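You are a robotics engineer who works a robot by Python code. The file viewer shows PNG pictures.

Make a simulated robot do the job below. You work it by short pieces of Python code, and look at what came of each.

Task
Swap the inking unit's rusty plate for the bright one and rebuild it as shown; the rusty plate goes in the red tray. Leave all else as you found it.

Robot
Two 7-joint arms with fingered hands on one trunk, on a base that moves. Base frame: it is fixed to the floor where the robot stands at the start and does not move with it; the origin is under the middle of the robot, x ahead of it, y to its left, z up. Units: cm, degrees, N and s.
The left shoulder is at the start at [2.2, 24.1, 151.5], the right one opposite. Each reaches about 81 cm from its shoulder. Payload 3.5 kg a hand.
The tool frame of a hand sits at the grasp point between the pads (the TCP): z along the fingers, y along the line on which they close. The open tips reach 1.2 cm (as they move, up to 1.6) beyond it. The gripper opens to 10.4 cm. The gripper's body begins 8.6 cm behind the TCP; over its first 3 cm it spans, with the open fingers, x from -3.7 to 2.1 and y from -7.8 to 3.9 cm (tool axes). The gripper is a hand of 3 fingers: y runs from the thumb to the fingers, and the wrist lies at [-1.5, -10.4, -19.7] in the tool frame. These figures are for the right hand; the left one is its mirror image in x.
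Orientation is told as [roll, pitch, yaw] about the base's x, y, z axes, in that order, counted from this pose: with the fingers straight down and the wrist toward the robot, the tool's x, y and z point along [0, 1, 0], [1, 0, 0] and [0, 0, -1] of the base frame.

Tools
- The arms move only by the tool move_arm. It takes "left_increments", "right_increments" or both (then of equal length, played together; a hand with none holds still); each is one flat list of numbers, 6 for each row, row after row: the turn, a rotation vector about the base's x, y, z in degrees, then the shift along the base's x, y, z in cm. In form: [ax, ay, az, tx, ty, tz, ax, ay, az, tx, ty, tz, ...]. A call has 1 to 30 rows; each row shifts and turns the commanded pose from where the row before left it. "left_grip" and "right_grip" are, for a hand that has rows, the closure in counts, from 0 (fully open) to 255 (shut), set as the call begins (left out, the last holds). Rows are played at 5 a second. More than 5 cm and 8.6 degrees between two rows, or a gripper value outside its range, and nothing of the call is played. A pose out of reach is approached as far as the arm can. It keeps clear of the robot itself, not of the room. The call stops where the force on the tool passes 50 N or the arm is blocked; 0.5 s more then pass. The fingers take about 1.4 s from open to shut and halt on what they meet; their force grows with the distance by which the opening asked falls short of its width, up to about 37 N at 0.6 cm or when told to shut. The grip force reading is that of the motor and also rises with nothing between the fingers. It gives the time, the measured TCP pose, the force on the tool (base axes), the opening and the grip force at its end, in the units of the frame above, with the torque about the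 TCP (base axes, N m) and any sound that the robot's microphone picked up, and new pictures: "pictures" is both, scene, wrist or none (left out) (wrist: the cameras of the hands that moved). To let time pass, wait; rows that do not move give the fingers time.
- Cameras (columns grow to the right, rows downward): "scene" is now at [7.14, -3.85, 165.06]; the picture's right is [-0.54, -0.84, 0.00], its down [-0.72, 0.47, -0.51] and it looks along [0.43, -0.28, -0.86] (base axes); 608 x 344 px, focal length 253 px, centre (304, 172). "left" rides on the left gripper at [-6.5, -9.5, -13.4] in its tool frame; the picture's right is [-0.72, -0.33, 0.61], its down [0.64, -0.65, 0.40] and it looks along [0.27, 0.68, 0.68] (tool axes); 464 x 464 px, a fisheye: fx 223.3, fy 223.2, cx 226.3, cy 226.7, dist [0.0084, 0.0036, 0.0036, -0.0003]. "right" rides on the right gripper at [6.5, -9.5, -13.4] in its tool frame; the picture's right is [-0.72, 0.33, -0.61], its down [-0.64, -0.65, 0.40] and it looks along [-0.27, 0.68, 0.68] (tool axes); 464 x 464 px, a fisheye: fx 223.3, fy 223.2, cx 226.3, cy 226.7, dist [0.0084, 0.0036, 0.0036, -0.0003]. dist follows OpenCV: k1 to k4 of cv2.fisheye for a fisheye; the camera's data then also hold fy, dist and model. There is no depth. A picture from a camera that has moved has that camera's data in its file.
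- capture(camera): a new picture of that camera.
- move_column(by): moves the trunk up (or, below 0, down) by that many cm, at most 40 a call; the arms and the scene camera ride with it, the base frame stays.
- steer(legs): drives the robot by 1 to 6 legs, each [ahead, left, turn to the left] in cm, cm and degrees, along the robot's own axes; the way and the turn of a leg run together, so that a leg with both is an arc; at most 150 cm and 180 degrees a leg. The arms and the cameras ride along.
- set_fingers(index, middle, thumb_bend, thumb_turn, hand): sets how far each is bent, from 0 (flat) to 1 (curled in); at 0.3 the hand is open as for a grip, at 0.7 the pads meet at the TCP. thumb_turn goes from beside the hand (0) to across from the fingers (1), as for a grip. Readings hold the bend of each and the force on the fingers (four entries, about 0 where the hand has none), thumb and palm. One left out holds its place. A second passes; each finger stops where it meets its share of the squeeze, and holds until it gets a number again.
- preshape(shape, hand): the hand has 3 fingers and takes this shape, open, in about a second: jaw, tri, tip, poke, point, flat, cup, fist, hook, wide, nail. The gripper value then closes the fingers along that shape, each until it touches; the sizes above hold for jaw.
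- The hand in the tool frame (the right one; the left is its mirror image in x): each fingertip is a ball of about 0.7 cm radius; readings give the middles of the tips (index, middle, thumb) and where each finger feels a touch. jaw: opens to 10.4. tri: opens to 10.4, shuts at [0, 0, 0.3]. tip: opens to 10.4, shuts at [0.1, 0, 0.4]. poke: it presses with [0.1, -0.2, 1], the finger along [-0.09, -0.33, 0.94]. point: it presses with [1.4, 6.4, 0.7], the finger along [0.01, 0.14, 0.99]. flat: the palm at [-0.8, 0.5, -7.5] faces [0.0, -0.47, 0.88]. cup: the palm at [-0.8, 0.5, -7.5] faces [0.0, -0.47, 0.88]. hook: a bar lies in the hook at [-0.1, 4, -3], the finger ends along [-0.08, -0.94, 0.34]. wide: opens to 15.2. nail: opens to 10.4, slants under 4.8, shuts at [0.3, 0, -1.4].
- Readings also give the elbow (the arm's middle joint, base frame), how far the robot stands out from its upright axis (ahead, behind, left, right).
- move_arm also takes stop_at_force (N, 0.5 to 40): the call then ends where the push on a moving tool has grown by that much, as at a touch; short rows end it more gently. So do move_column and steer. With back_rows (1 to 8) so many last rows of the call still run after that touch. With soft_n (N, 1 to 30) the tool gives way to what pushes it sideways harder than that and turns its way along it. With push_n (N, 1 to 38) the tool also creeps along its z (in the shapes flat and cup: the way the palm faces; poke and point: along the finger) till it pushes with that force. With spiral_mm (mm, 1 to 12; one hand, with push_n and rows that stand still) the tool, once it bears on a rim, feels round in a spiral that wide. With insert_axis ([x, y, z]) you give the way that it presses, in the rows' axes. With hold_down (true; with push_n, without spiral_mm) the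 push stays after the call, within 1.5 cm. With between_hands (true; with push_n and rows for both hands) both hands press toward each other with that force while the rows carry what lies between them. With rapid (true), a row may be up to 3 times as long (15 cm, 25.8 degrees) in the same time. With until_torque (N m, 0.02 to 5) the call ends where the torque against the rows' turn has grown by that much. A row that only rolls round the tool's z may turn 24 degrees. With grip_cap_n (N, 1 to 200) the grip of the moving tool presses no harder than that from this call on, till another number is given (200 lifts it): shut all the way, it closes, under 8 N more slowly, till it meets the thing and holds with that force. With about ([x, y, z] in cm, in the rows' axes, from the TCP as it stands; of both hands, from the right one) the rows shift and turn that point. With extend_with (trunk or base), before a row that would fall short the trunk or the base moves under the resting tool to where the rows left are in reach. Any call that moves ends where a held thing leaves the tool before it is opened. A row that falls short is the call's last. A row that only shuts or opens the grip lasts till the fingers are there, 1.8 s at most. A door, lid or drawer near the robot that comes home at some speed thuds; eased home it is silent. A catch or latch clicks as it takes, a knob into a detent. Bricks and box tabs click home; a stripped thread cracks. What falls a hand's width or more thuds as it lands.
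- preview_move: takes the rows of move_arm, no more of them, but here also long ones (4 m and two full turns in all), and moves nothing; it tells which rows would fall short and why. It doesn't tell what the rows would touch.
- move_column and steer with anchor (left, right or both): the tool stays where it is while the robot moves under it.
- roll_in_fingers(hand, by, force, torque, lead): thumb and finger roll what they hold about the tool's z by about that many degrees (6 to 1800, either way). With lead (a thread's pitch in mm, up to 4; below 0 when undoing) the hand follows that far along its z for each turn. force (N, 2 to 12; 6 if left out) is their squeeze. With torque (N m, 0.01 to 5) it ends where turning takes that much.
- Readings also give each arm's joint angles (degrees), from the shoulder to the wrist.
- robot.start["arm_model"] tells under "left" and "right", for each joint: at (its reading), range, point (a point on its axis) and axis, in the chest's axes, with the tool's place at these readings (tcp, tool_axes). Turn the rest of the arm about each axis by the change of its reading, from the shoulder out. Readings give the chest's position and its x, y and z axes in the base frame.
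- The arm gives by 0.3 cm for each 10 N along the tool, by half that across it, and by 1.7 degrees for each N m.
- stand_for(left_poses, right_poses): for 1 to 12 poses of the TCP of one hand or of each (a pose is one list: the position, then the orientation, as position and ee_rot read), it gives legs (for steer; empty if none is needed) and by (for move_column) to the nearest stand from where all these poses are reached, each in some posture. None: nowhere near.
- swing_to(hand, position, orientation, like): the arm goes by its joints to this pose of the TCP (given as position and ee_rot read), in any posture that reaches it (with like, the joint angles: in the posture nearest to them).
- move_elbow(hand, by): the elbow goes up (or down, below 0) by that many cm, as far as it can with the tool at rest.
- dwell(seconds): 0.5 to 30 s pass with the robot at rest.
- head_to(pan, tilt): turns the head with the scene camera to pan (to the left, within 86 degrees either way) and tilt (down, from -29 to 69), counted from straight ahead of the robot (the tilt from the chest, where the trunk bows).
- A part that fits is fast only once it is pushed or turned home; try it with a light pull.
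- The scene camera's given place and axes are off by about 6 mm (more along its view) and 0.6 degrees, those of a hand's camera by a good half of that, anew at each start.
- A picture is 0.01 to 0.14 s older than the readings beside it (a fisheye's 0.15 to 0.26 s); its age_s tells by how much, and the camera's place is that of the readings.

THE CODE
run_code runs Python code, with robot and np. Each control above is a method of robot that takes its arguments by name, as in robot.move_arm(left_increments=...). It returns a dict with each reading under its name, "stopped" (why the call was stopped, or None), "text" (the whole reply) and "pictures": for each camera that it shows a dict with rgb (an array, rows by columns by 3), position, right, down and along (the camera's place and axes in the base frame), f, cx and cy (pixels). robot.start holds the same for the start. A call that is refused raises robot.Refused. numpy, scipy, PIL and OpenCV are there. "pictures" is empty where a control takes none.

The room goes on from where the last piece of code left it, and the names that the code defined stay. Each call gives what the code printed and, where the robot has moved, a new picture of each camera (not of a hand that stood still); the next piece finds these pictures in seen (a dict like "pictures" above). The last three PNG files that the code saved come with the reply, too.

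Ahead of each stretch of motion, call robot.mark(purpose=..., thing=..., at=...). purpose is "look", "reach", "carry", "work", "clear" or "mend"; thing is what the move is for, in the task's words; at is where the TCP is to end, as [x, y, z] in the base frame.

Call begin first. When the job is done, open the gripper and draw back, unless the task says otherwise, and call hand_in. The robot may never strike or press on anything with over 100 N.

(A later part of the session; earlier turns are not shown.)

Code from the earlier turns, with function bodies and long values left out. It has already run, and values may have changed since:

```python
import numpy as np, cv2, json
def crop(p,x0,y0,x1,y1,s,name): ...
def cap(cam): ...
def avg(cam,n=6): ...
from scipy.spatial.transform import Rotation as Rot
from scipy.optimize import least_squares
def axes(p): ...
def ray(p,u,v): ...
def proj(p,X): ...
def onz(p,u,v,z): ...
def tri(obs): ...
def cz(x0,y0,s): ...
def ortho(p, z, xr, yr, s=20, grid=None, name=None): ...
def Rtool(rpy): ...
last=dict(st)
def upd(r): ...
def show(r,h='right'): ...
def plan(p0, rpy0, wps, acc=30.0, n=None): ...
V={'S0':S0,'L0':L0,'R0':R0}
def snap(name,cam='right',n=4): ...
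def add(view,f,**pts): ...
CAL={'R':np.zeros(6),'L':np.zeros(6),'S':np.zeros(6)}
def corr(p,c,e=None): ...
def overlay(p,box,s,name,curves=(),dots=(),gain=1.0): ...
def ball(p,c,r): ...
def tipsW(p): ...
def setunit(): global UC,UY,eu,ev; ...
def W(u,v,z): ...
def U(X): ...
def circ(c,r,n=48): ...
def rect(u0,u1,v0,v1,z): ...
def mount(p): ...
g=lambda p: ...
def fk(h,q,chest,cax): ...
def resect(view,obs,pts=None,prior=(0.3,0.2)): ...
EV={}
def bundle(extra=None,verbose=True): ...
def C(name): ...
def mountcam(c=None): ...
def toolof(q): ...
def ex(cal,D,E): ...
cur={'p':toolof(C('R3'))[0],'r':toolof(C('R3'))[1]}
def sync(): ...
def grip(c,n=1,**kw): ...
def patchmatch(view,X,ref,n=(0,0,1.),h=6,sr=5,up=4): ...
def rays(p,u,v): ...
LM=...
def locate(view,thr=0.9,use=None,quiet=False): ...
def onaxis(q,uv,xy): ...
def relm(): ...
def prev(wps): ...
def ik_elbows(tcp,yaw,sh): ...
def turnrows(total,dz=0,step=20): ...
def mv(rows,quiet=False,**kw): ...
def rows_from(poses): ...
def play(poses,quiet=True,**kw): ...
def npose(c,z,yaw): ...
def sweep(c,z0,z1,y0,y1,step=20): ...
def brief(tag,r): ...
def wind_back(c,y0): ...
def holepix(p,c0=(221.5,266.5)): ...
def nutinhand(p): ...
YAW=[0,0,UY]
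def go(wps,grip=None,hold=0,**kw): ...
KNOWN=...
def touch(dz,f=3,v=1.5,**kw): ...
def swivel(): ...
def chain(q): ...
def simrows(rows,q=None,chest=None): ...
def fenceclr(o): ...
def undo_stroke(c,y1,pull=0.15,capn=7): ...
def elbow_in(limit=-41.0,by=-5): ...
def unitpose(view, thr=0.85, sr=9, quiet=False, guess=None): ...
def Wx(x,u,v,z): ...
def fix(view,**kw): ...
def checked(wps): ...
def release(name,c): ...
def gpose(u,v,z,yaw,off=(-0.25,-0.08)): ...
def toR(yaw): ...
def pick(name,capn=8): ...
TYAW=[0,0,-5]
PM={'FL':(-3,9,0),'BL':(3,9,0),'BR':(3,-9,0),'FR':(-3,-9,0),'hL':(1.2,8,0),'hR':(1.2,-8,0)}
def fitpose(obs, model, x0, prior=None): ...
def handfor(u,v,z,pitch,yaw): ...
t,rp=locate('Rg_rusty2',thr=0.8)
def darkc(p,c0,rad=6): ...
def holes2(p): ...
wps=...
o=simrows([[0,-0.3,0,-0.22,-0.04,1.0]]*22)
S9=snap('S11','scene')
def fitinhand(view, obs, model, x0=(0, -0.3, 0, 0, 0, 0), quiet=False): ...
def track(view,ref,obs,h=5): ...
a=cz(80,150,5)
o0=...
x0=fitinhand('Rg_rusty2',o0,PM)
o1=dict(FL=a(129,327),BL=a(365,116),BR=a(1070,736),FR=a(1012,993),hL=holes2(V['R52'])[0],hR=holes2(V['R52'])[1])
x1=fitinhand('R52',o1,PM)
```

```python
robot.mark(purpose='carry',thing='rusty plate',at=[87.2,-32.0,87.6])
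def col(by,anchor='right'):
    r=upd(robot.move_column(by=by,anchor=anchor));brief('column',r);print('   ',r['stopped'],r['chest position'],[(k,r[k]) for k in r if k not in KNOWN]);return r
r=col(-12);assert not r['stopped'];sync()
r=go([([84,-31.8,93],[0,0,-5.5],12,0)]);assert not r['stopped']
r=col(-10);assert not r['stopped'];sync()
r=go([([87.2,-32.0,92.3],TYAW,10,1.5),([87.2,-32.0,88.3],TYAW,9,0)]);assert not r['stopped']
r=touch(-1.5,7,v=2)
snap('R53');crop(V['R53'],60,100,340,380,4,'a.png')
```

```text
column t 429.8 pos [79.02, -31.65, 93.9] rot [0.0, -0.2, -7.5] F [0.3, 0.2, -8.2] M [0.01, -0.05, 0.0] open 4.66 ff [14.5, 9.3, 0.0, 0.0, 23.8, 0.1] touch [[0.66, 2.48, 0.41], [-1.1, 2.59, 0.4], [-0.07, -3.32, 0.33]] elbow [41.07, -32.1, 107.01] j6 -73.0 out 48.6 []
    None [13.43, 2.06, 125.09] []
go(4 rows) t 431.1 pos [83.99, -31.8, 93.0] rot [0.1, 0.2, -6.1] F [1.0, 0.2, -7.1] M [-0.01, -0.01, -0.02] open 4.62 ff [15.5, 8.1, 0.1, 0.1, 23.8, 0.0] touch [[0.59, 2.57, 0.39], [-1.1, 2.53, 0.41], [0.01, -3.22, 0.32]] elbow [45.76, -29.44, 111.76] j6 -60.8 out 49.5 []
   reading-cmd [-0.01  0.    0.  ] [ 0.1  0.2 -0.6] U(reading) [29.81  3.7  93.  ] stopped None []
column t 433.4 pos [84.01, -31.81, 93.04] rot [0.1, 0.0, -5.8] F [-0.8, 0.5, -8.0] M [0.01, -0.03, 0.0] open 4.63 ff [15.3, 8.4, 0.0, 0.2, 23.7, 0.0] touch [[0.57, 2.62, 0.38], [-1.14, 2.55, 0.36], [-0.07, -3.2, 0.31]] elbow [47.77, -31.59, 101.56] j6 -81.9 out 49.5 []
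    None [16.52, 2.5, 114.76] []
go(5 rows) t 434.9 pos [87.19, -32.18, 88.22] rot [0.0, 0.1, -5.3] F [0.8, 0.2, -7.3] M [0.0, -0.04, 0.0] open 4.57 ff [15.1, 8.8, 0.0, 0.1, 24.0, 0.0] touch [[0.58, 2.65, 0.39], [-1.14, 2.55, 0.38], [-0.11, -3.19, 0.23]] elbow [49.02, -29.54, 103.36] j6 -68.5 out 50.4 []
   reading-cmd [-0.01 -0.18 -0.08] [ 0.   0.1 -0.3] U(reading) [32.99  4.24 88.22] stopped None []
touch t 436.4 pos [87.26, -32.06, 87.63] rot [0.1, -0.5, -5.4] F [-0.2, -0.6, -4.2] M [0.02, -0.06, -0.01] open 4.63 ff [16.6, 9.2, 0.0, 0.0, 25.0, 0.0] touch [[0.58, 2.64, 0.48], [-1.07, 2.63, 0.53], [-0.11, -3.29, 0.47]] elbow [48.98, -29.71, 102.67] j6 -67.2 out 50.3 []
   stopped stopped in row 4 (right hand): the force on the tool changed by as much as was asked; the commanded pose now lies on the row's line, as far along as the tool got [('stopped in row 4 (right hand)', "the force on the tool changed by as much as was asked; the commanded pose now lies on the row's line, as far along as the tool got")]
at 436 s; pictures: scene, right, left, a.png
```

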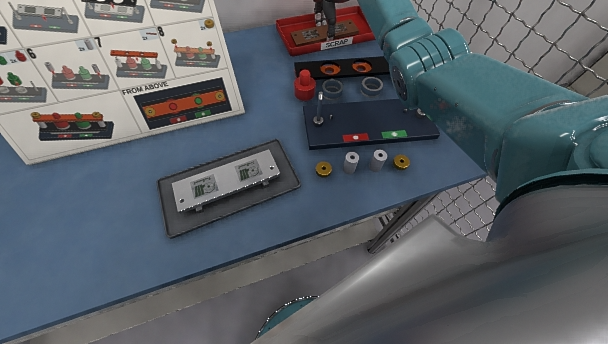

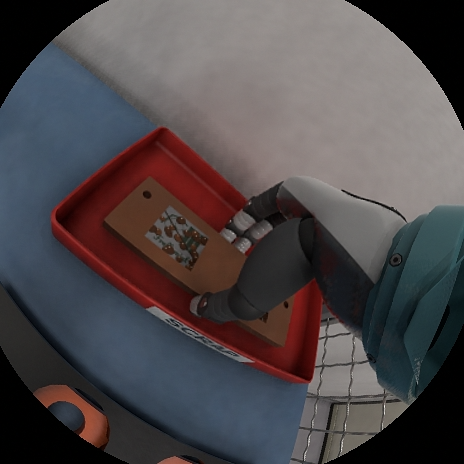

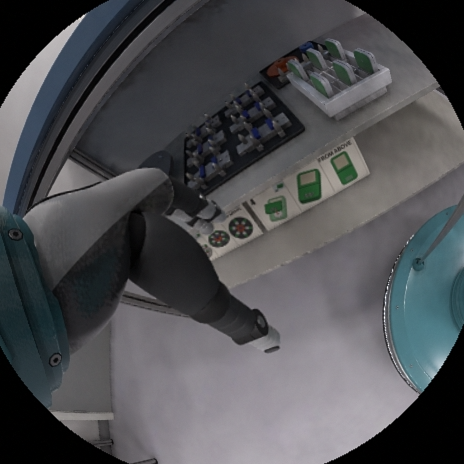

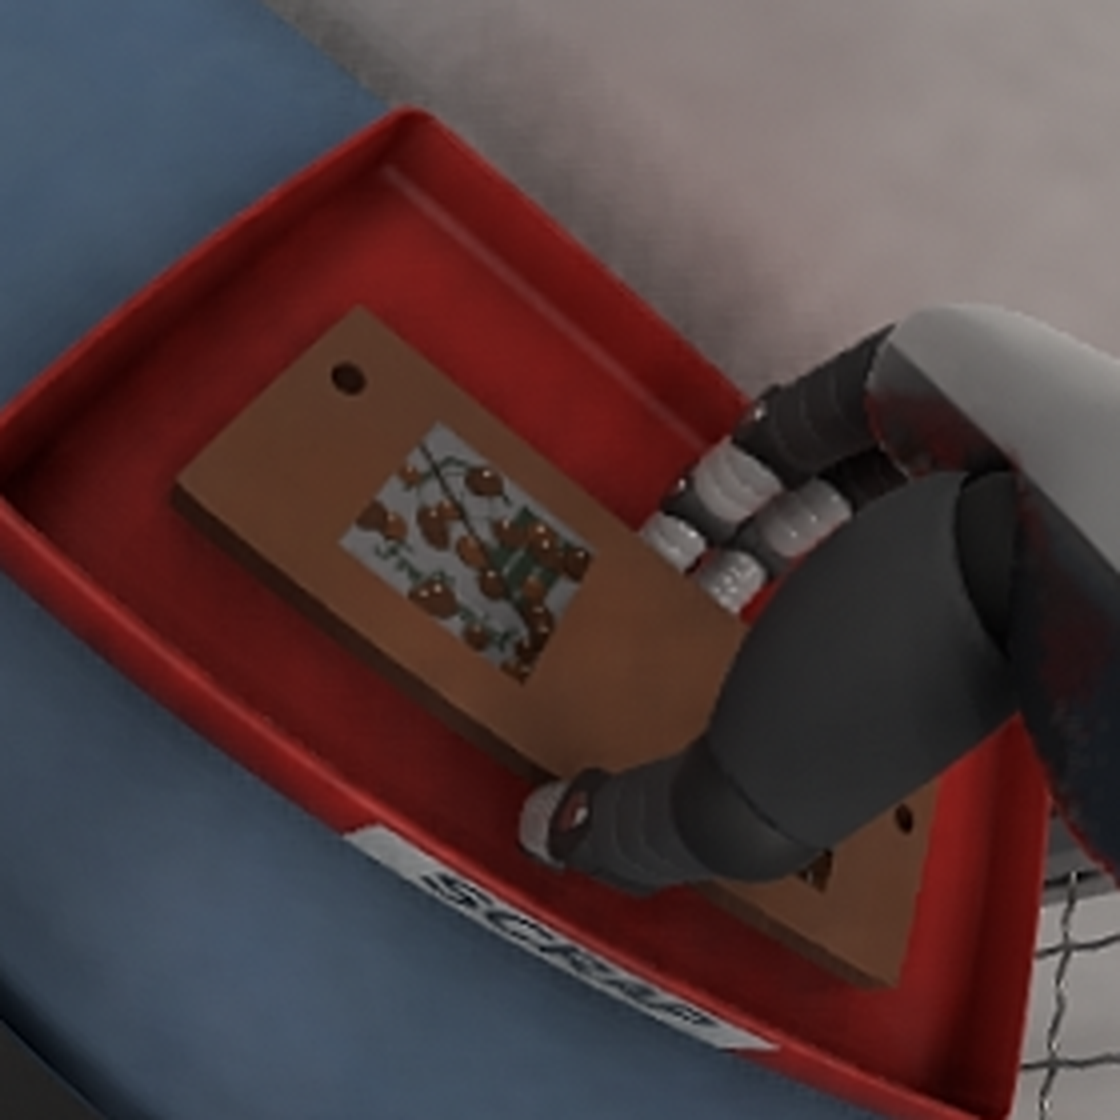

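```python
b=cz(60,100,4)
h=(darkc(V['R53'],b(348,378),7),darkc(V['R53'],b(904,819),4));print(h)
x2=fitinhand('R53',dict(FL=b(175,481),BL=b(359,305),FR=b(897,988),hL=h[0],hR=h[1]),PM);print(x2-x1)
robot.mark(purpose='clear',thing='rusty plate',at=[84,-31.8,95])
release('rusty',88)
S12=snap('S12','scene',8)
crop(S12,0,0,250,170,6,'a.png');crop(S12,150,130,310,245,9,'b.png');crop(V['Rp_rusty'],40,110,340,400,3,'c.png')
```

```text
(array([146.59, 194.3 ]), array([285.61, 304.28]))
R53 x,y,top,roll(left up +),pitch,yaw [ 0.04 -0.19  0.19 -3.18  1.95 -0.22] res [-0.5 -0.1  0.6  0.   0.2  0.5  0.2  0.4 -0.4 -0.7]
[-0.02 -0.   -0.1  -1.08  0.15  1.5 ]
released rusty 6.96 [-0.16, -0.19, -0.02] []
at 438 s; pictures: scene, right, a.png, b.png, c.png
```

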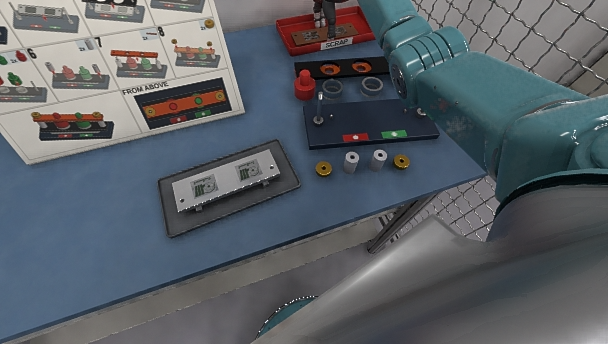

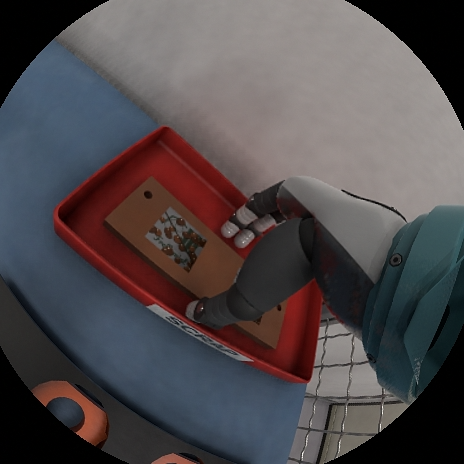

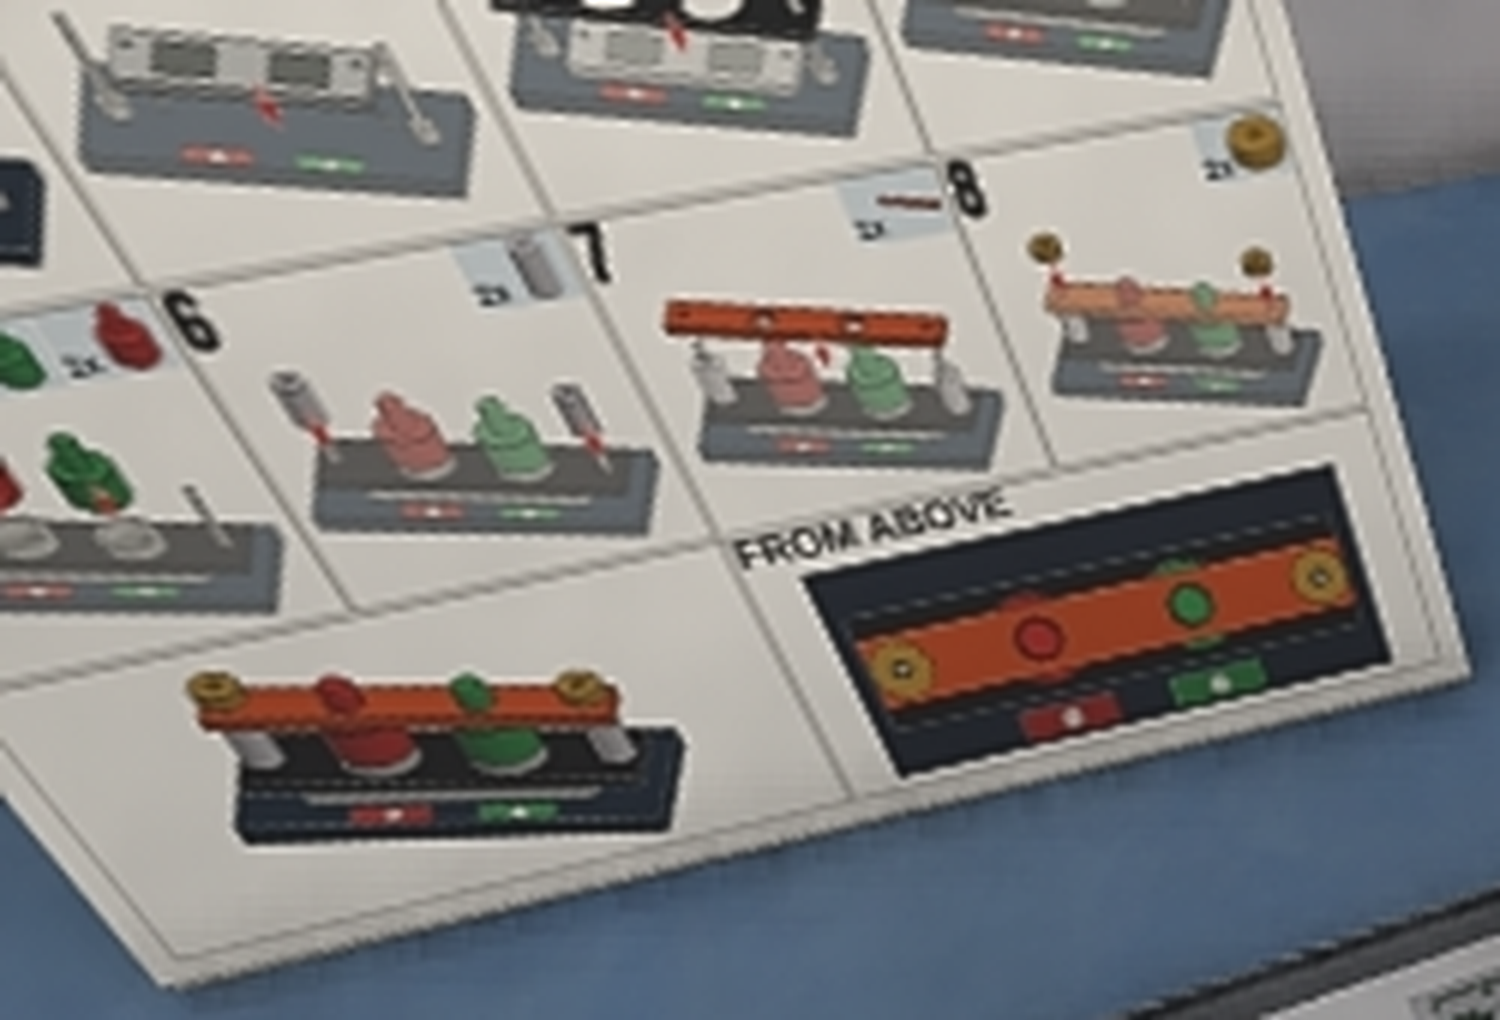

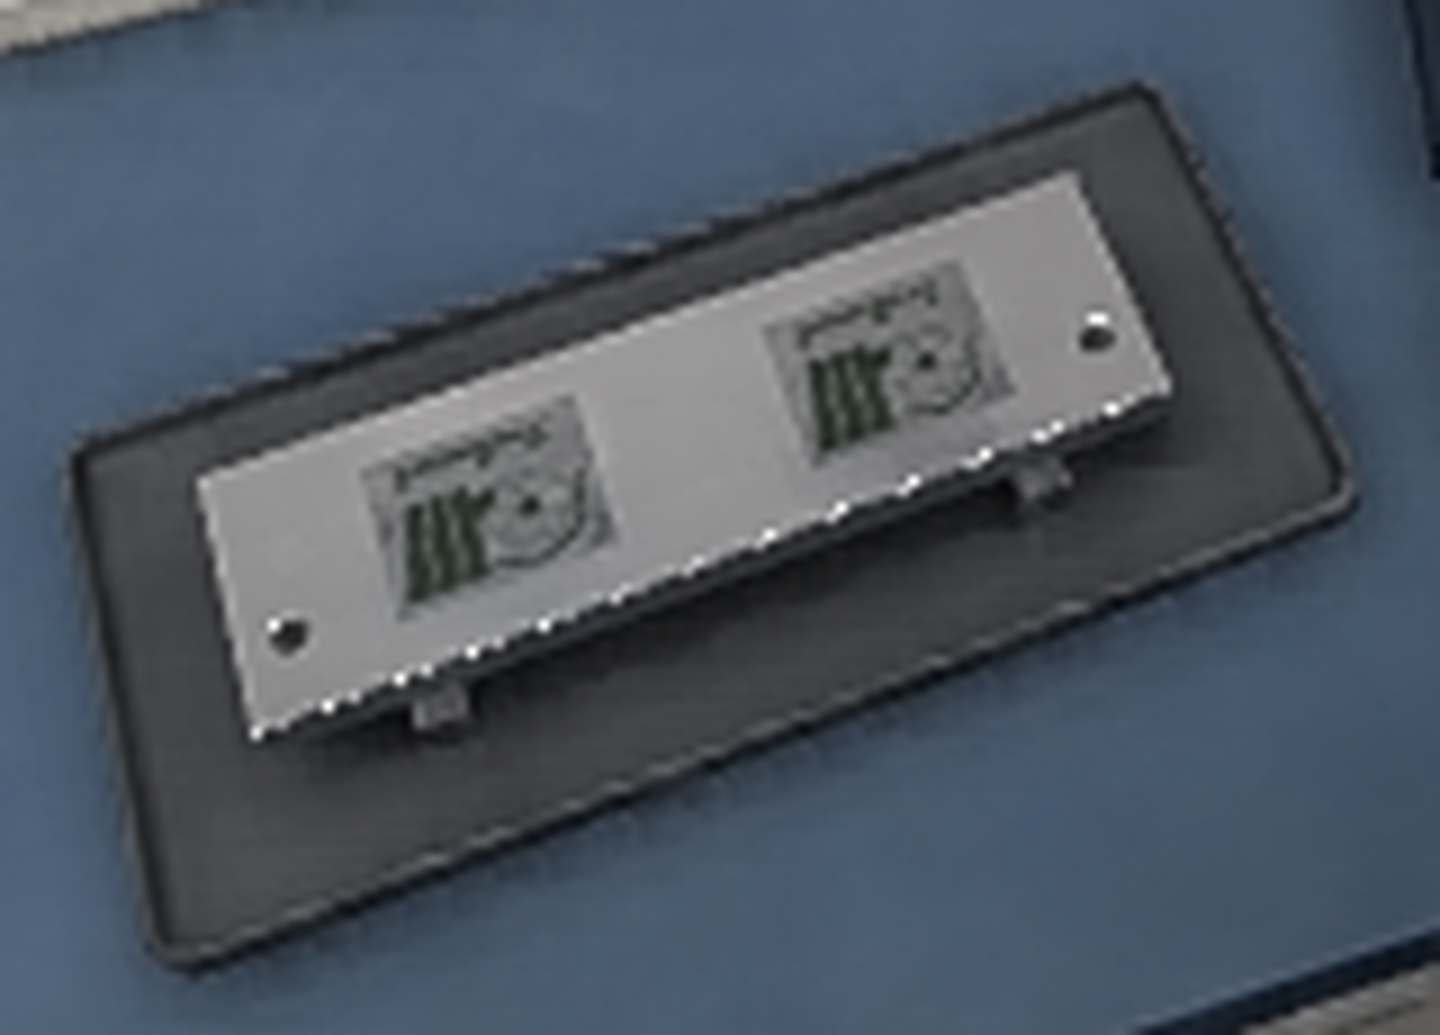

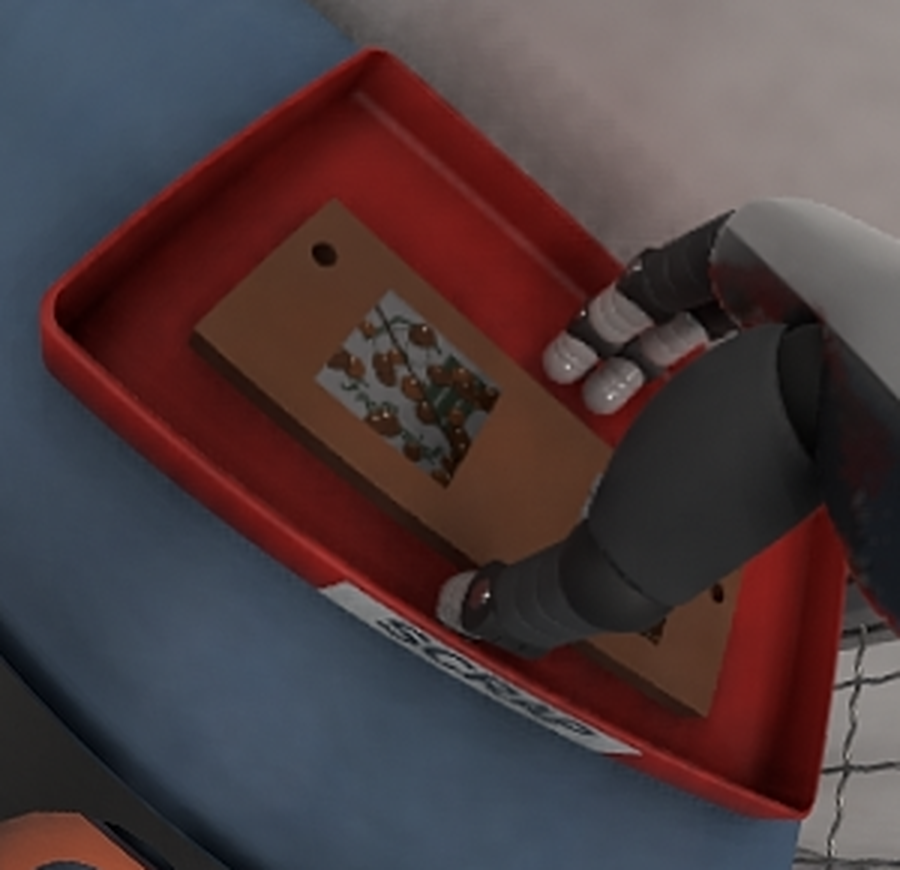

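```python
import inspect
robot.mark(purpose='clear',thing='rusty plate',at=[83.5,-31,95])
wps=[([87.2,-32.0,91.5],None,8,1.5),([83.5,-31,95.5],None,10,0)]
checked(wps)
r=go(wps)
print(last['right_elbow'])
```

```text
fence clearance 16.8 every row is in reach
go(7 rows) t 440.1 pos [83.65, -31.03, 95.36] rot [-0.2, -0.2, -5.0] F [0.1, -0.2, -0.1] M [-0.01, 0.02, 0.03] open 6.94 ff [0.0, 0.0, 0.0, 0.0, 0.0, 0.0] touch None elbow [48.31, -31.61, 102.28] j6 -85.7 out 48.6 []
   reading-cmd [ 0.15 -0.03 -0.14] [-0.2 -0.2  0. ] U(reading) [29.27  4.35 95.36] stopped None []
[48.31, -31.61, 102.28]
at 440 s; pictures: scene, right
```

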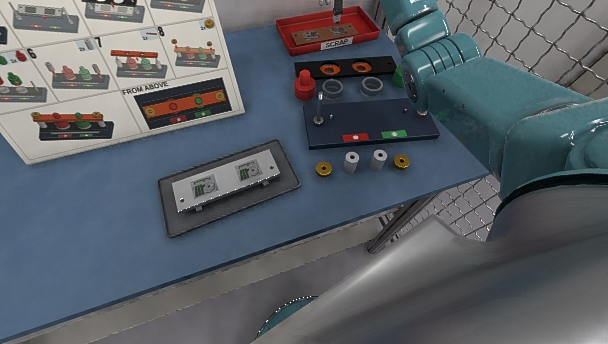

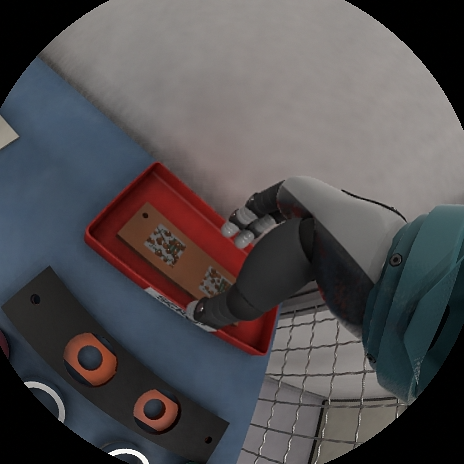

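```python
print(PM)
p=snap('S13','scene',8)
print([k for k in V])
print({k:v for k,v in EV.items() if k.startswith('S')}, CAL)
```

```text
{'FL': (-3, 9, 0), 'BL': (3, 9, 0), 'BR': (3, -9, 0), 'FR': (-3, -9, 0), 'hL': (1.2, 8, 0), 'hR': (1.2, -8, 0)}
['S0', 'L0', 'R0', 'R1', 'L1', 'S1', 'R2', 'S2', 'R3', 'R4', 'R5', 'R6', 'S3', 'R7', 'S4', 'R8', 'R9', 'R10', 'R11', 'R12', 'R13', 'R14', 'S5', 'R15', 'R16', 'R17', 'R18', 'R19', 'R20', 'R21', 'R22', 'R23', 'R24', 'Rg_spL', 'R25', 'Rp_spL', 'R26', 'Rg_spR', 'R27', 'Rp_spR', 'R28', 'Rg_red', 'R29', 'S6', 'R30', 'S7', 'Rp_red', 'R31', 'Rg_grn', 'R32', 'Rp_grn', 'R33', 'Rg_ringG', 'R34', 'R35', 'Rp_ringG', 'R36', 'Rg_ringR', 'R37a', 'R37', 'Rp_ringR', 'R38', 'Rg_mask', 'R39', 'R40', 'R41', 'Rp_mask', 'R42', 'S8', 'Rg_rusty', 'R43', 'R44', 'S9', 'R45', 'S10', 'R46', 'R47', 'R48', 'R49', 'R50', 'R51', 'Rg_rusty2', 'R52', 'S11', 'R53', 'Rp_rusty', 'S12', 'S13']
{'S0': array([-0.01,  0.02, -0.01, -0.  , -0.  ,  0.01])} {'R': array([-0.06,  0.01, -0.4 ,  0.13,  0.18, -0.58]), 'L': array([-0.46,  0.18, -0.32, -0.16,  0.06,  0.52]), 'S': array([-0.27,  0.58, -0.34, -0.02, -0.09,  0.3 ])}
at 440 s; pictures: none, as the robot has not moved
```

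```python
crop(V['S13'],150,130,310,245,9,'a.png')
crop(V['S13'],0,0,260,180,5,'b.png')
crop(V['S13'],270,0,450,190,6,'c.png')
```

```text
at 440 s; pictures: a.png, b.png, c.png
```

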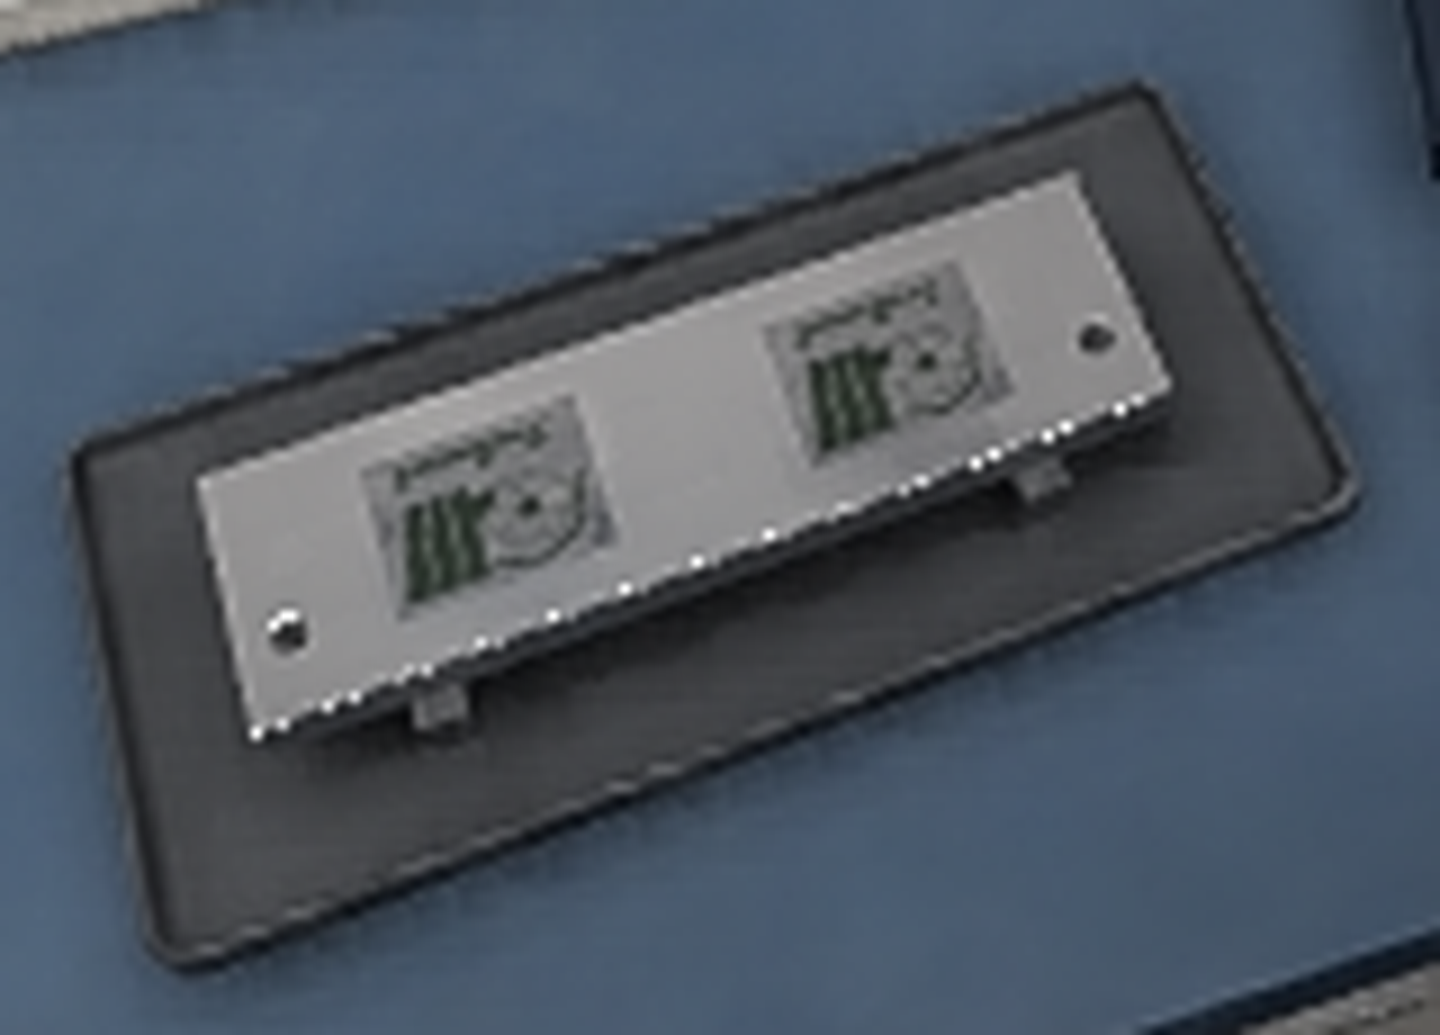

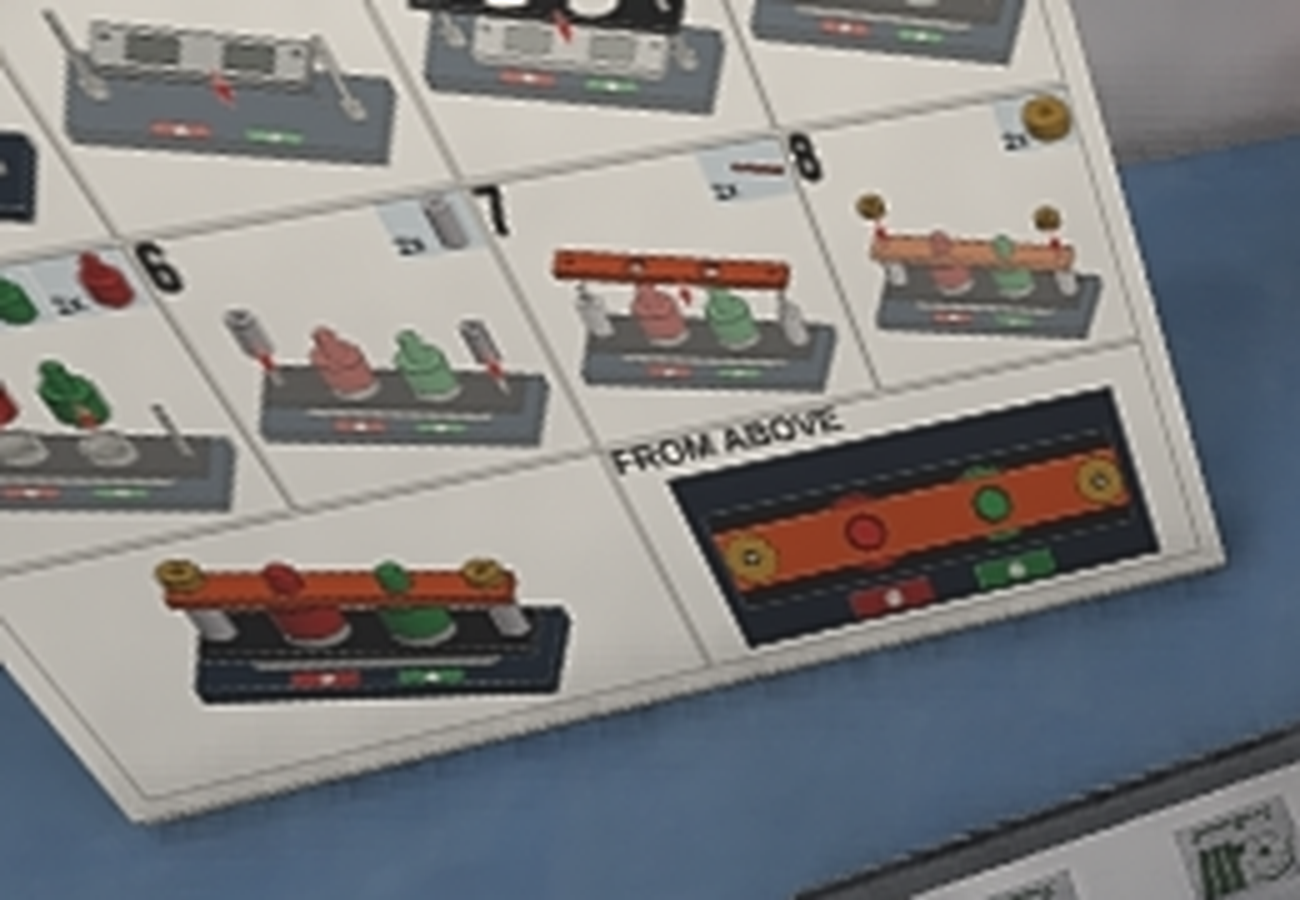

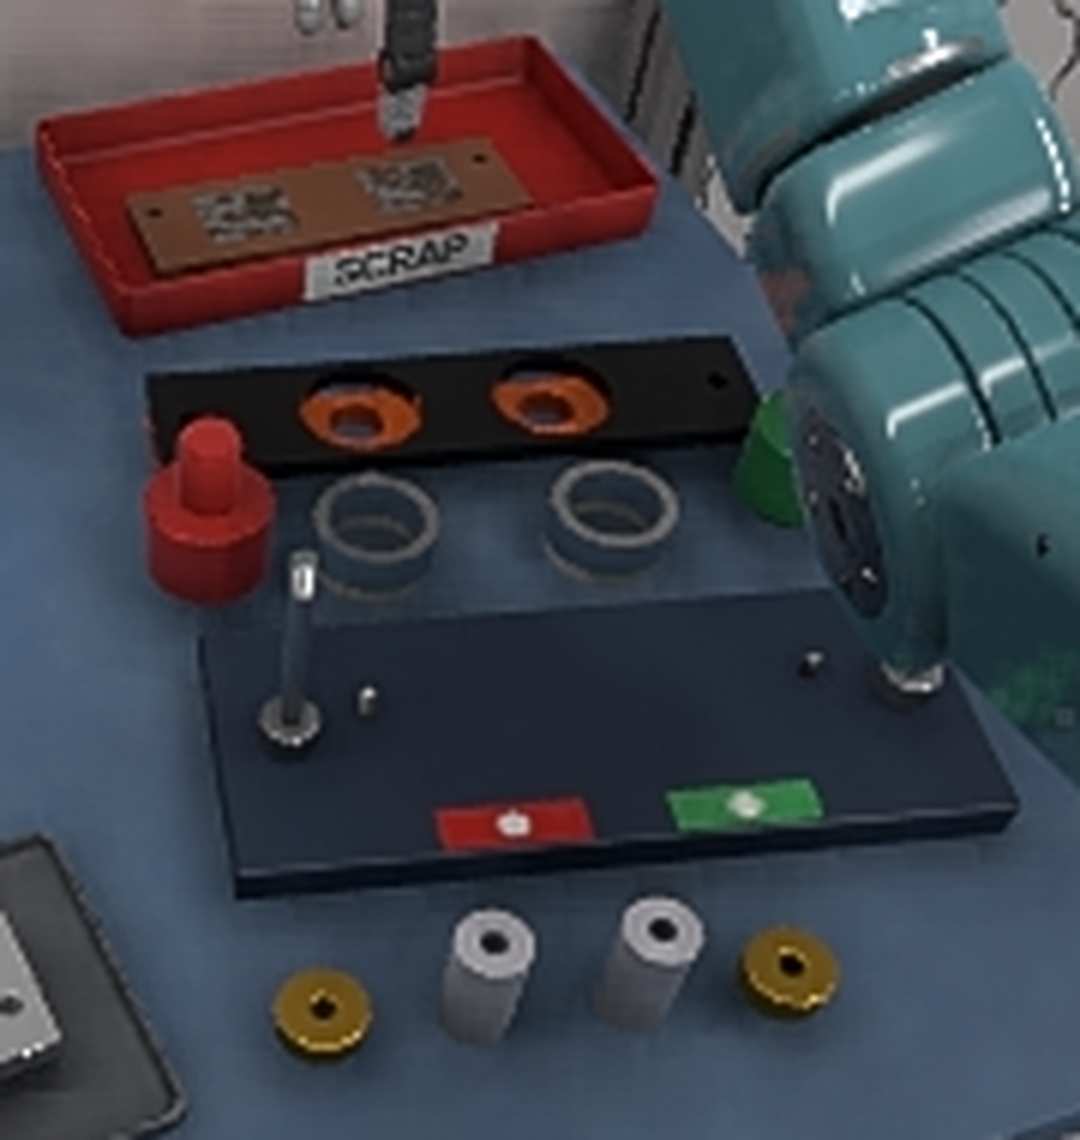

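```python
for k,(X,rf,n) in LM.items(): print(k,X,U(X))
q=C('S13');z=cz(150,130,9)
pp={'FR':z(196,481),'FL':z(1075,170),'BL':z(1174,387),'BR':z(251,741),'hR':z(288,632),'hL':z(1096,338)}
for k,uv in pp.items(): print(k,onz(q,*uv,88.6))
z2=cz(270,0,6)
for k,uv,h in [('redlabel',z2(513,823),87.83),('grnlabel',z2(748,804),87.83),('FLc',z2(236,879),87.83),('FRc',z2(1018,803),87.83),('postL',z2(304,560),96.15),('nutL',z2(322,1007),87.7),('nutR',z2(791,964),87.7)]:
    X=onz(q,*uv,h);print(k,X,U(X))
# which hand views see the plate
for k in V:
    if k[0]=='R':
        c=proj(C(k),np.array([[50.5,-3.95,88.6],[50.1,12,88.6]]))
        if (np.hypot(c[:,0]-226,c[:,1]-227)<235).any(): print(k,c.round(0).tolist(),V[k]['tcp'],V[k]['rpy'],k in EV)
```

```text
reddot [ 51.24 -21.92  87.88] [-4.39  3.99 87.88]
grndot [ 49.01 -29.55  87.88] [-4.39 -3.96 87.88]
rBL [ 52.71 -19.76  87.89] [-3.59  6.47 87.89]
rBR [ 51.23 -24.56  87.88] [-3.66  1.46 87.88]
rFR [ 49.8  -24.15  87.89] [-5.15  1.44 87.89]
rFL [ 51.21 -19.28  87.89] [-5.16  6.52 87.89]
gBL [ 50.49 -27.4   87.89] [-3.58 -1.48 87.89]
gBR [ 49.07 -32.21  87.88] [-3.59 -6.5  87.88]
gFR [ 47.54 -31.78  87.88] [-5.18 -6.52 87.88]
gFL [ 49.02 -26.93  87.88] [-5.12 -1.44 87.88]
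sh0 [71.5  -1.1  93.29] [ 9.21 29.66 93.29]
sh1 [ 75.95  -0.58 100.9 ] [ 13.33  31.41 100.9 ]
sh2 [ 78.72  -0.27 105.75] [ 15.9   32.48 105.75]
sh3 [75.35  4.77 99.29] [11.25 36.38 99.29]
sh4 [74.29 -1.08 98.12] [11.87 30.46 98.12]
sh5 [72.51  8.89 93.91] [ 7.37 39.53 93.91]
sh6 [72.54 -0.94 95.09] [10.15 30.1  95.09]
sh7 [ 77.13  -1.45 103.08] [ 14.7   30.91 103.08]
sh8 [74.49  5.17 97.75] [10.31 36.52 97.75]
sh9 [73.45 -2.15 96.79] [11.37 29.2  96.79]
FR [53.94 13.11 88.6 ]
FL [54.47 -5.03 88.6 ]
BL [48.66 -5.12 88.6 ]
BR [48.07 12.97 88.6 ]
hR [50.01 12.   88.6 ]
hL [50.35 -4.06 88.6 ]
redlabel [ 51.19 -22.04  87.83] [-4.41  3.86 87.83]
grnlabel [ 48.86 -29.81  87.83] [-4.46 -4.26 87.83]
FLc [ 52.6  -12.53  87.83] [-5.73 13.39 87.83]
FRc [ 45.38 -38.37  87.83] [ -5.39 -13.44  87.83]
postL [ 57.07 -16.43  96.15] [-0.34 10.9  96.15]
nutL [ 47.15 -13.08  87.7 ] [-10.81  11.32  87.7 ]
nutR [ 42.88 -27.55  87.7 ] [-10.83  -3.77  87.7 ]
R0 [[70.0, 69.0], [32.0, 39.0]] [ 31.48 -43.2  100.47] [-0.1  0.   0.1] True
R1 [[8.0, 207.0], [-73.0, 183.0]] [ 41.9  -27.23 106.92] [  0.1   0.2 -29.1] True
R2 [[42.0, 302.0], [-55.0, 254.0]] [ 56.   -17.94 107.07] [  0.2   0.  -19. ] True
R3 [[39.0, 305.0], [-79.0, 235.0]] [ 57.49 -16.53  98.95] [ -0.3   0.3 -16. ] True
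R4 [[37.0, 304.0], [-91.0, 224.0]] [ 57.48 -16.39  96.31] [  0.2  -0.2 -16.1] True
R5 [[37.0, 304.0], [-92.0, 224.0]] [ 57.48 -16.37  96.33] [  0.3  -0.2 -16.1] True
R6 [[258.0, 268.0], [314.0, 292.0]] [ 57.37 -16.36  96.86] [ -0.2   0.  163.7] True
R7 [[260.0, 335.0], [304.0, 399.0]] [ 57.45 -16.4   96.75] [  -1.2   -0.1 -155.5] False
R8 [[105.0, 404.0], [-36.0, 476.0]] [ 57.48 -16.41  96.67] [ -1.2  -0.3 -59.8] False
R9 [[243.0, 234.0], [297.0, 236.0]] [ 57.37 -16.47  96.66] [ -0.1   0.1 140. ] False
R10 [[240.0, 235.0], [295.0, 237.0]] [ 57.45 -16.46  97.45] [ -0.1   0.2 140.2] False
R11 [[134.0, 173.0], [-25.0, 88.0]] [ 47.59 -12.88  87.34] [ -0.1   0.2 -16.2] False
R12 [[134.0, 173.0], [-25.0, 88.0]] [ 47.6  -12.89  87.32] [ -0.1   0.2 -16.2] False
R24 [[33.0, 301.0], [-109.0, 210.0]] [ 57.62 -16.14  92.96] [  0.3   0.1 -16.2] True
Rg_spL [[33.0, 301.0], [-109.0, 210.0]] [ 57.59 -16.13  92.98] [  0.3   0.1 -16.2] True
R25 [[86.0, 152.0], [-42.0, 84.0]] [ 46.34 -17.35  89.15] [ -0.1   0.  -16.6] False
Rp_spL [[86.0, 151.0], [-42.0, 84.0]] [ 46.36 -17.35  89.13] [ -0.1   0.  -16.6] False
R27 [[50.0, 114.0], [-56.0, 61.0]] [ 44.74 -22.48  88.9 ] [  0.2   0.1 -16.4] False
Rp_spR [[50.0, 114.0], [-56.0, 61.0]] [ 44.75 -22.49  88.88] [  0.2   0.1 -16.4] False
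R29 [[-7.0, 261.0], [-101.0, 196.0]] [ 55.78 -23.    99.29] [  0.1   0.1 -16.4] True
at 440 s; pictures: none, as the robot has not moved
```

```python
obsS=[(LM['reddot'][0],z2(513,823)),(LM['grndot'][0],z2(748,804)),(W(-5.3,13.4,87.83),z2(236,879)),(W(-5.3,-13.4,87.83),z2(1018,803)),(W(0,10.97,96.1),z2(304,560)),(W(5.3,13.4,87.83),z2(200,633))]
for k in LM:
    if k.startswith('sh'):
        X,rf,n=LM[k];c=proj(q,X)
        if c[0]>8 and c[1]>8:
            try:
                uv,s=patchmatch(q,X,rf,n,h=5,sr=6);print(k,c.round(1),np.round(uv,1),round(s,2))
                if s>0.85: obsS.append((X,uv))
            except Exception as e: print(k,e)
X=np.array([o[0] for o in obsS]);uv=np.array([o[1] for o in obsS])
f=lambda e:np.r_[((proj(corr(V['S13'],CAL['S'],e),X)-uv)/0.4).ravel(),e[:3]/0.3,e[3:]/0.3]
s=least_squares(f,np.zeros(6),loss='soft_l1');print(s.x,(s.fun[:-6]*0.4).round(1));EV['S13']=s.x
q=C('S13')
for k,uv in pp.items(): print(k,onz(q,*uv,88.6))
Ub=U([51.5,4,88.6])
xb,ptsb=fitpose([(q,k,uv) for k,uv in pp.items()],PM,[Ub[0],Ub[1],88.6,0,0,181.5-UY],prior=[5,5,3,0.1,0.1,10])
print(W(*xb[:3]),xb[5]+UY)
edge=lambda P,x:np.vstack([np.linspace(P(x,a),P(x,b),30) for a,b in [('FL','BL'),('BL','BR'),('BR','FR'),('FR','FL')]])
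cv=[edge(ptsb,xb),circ(ptsb(xb,'hL'),0.35),circ(ptsb(xb,'hR'),0.35)]
overlay(C('R11'),(0,60,200,260),6,'a.png',cv)
overlay(C('R6'),(220,230,380,350),7,'b.png',cv)
overlay(C('R10'),(210,190,370,310),7,'c.png',cv)
```

```text
sh0 [220.7  77.6] [221.   77.6] 0.99
sh1 [201.   29.1] [201.4  29. ] 0.95
sh3 [175.4  45.7] [175.7  45.6] 0.97
sh4 [210.3  47.6] [210.6  47.5] 0.97
sh5 [167.7  84.7] [168.   84.5] 0.96
sh6 [216.2  67.1] [216.5  67. ] 0.98
sh7 [200.4  12.5] [200.8  12.3] 0.99
sh8 [177.5  56.5] [177.7  56.3] 0.98
sh9 [218.8  55.1] [219.1  55.1] 0.98
[-0.09  0.04 -0.07 -0.12 -0.15  0.09] [-0.1  0.1 -0.8  0.1  0.1 -1.4  0.3  0.1 -0.1 -0.8  0.1  0.5  0.  -0.  -0.1 -0.1  0.   0.   0.   0.1 -0.   0.1  0.1  0.   0.   0.  -0.   0.   0.  -0. ]
FR [54.02 13.14 88.6 ]
FL [54.57 -4.98 88.6 ]
BL [48.77 -5.08 88.6 ]
BR [48.16 13.   88.6 ]
hR [50.1  12.03 88.6 ]
hL [50.45 -4.02 88.6 ]
pose [-11.58  28.91  88.72   0.01  -0.04 197.94] sd [0.06 0.03 0.09 0.1  0.1  0.17] res px [-0.1 -0.7 -0.5 -0.3  0.2  0.4  0.2 -0.   0.2  0.6  0.1  0. ]
[51.34  4.02 88.72] 181.62507809980275
at 440 s; pictures: a.png, b.png, c.png
```

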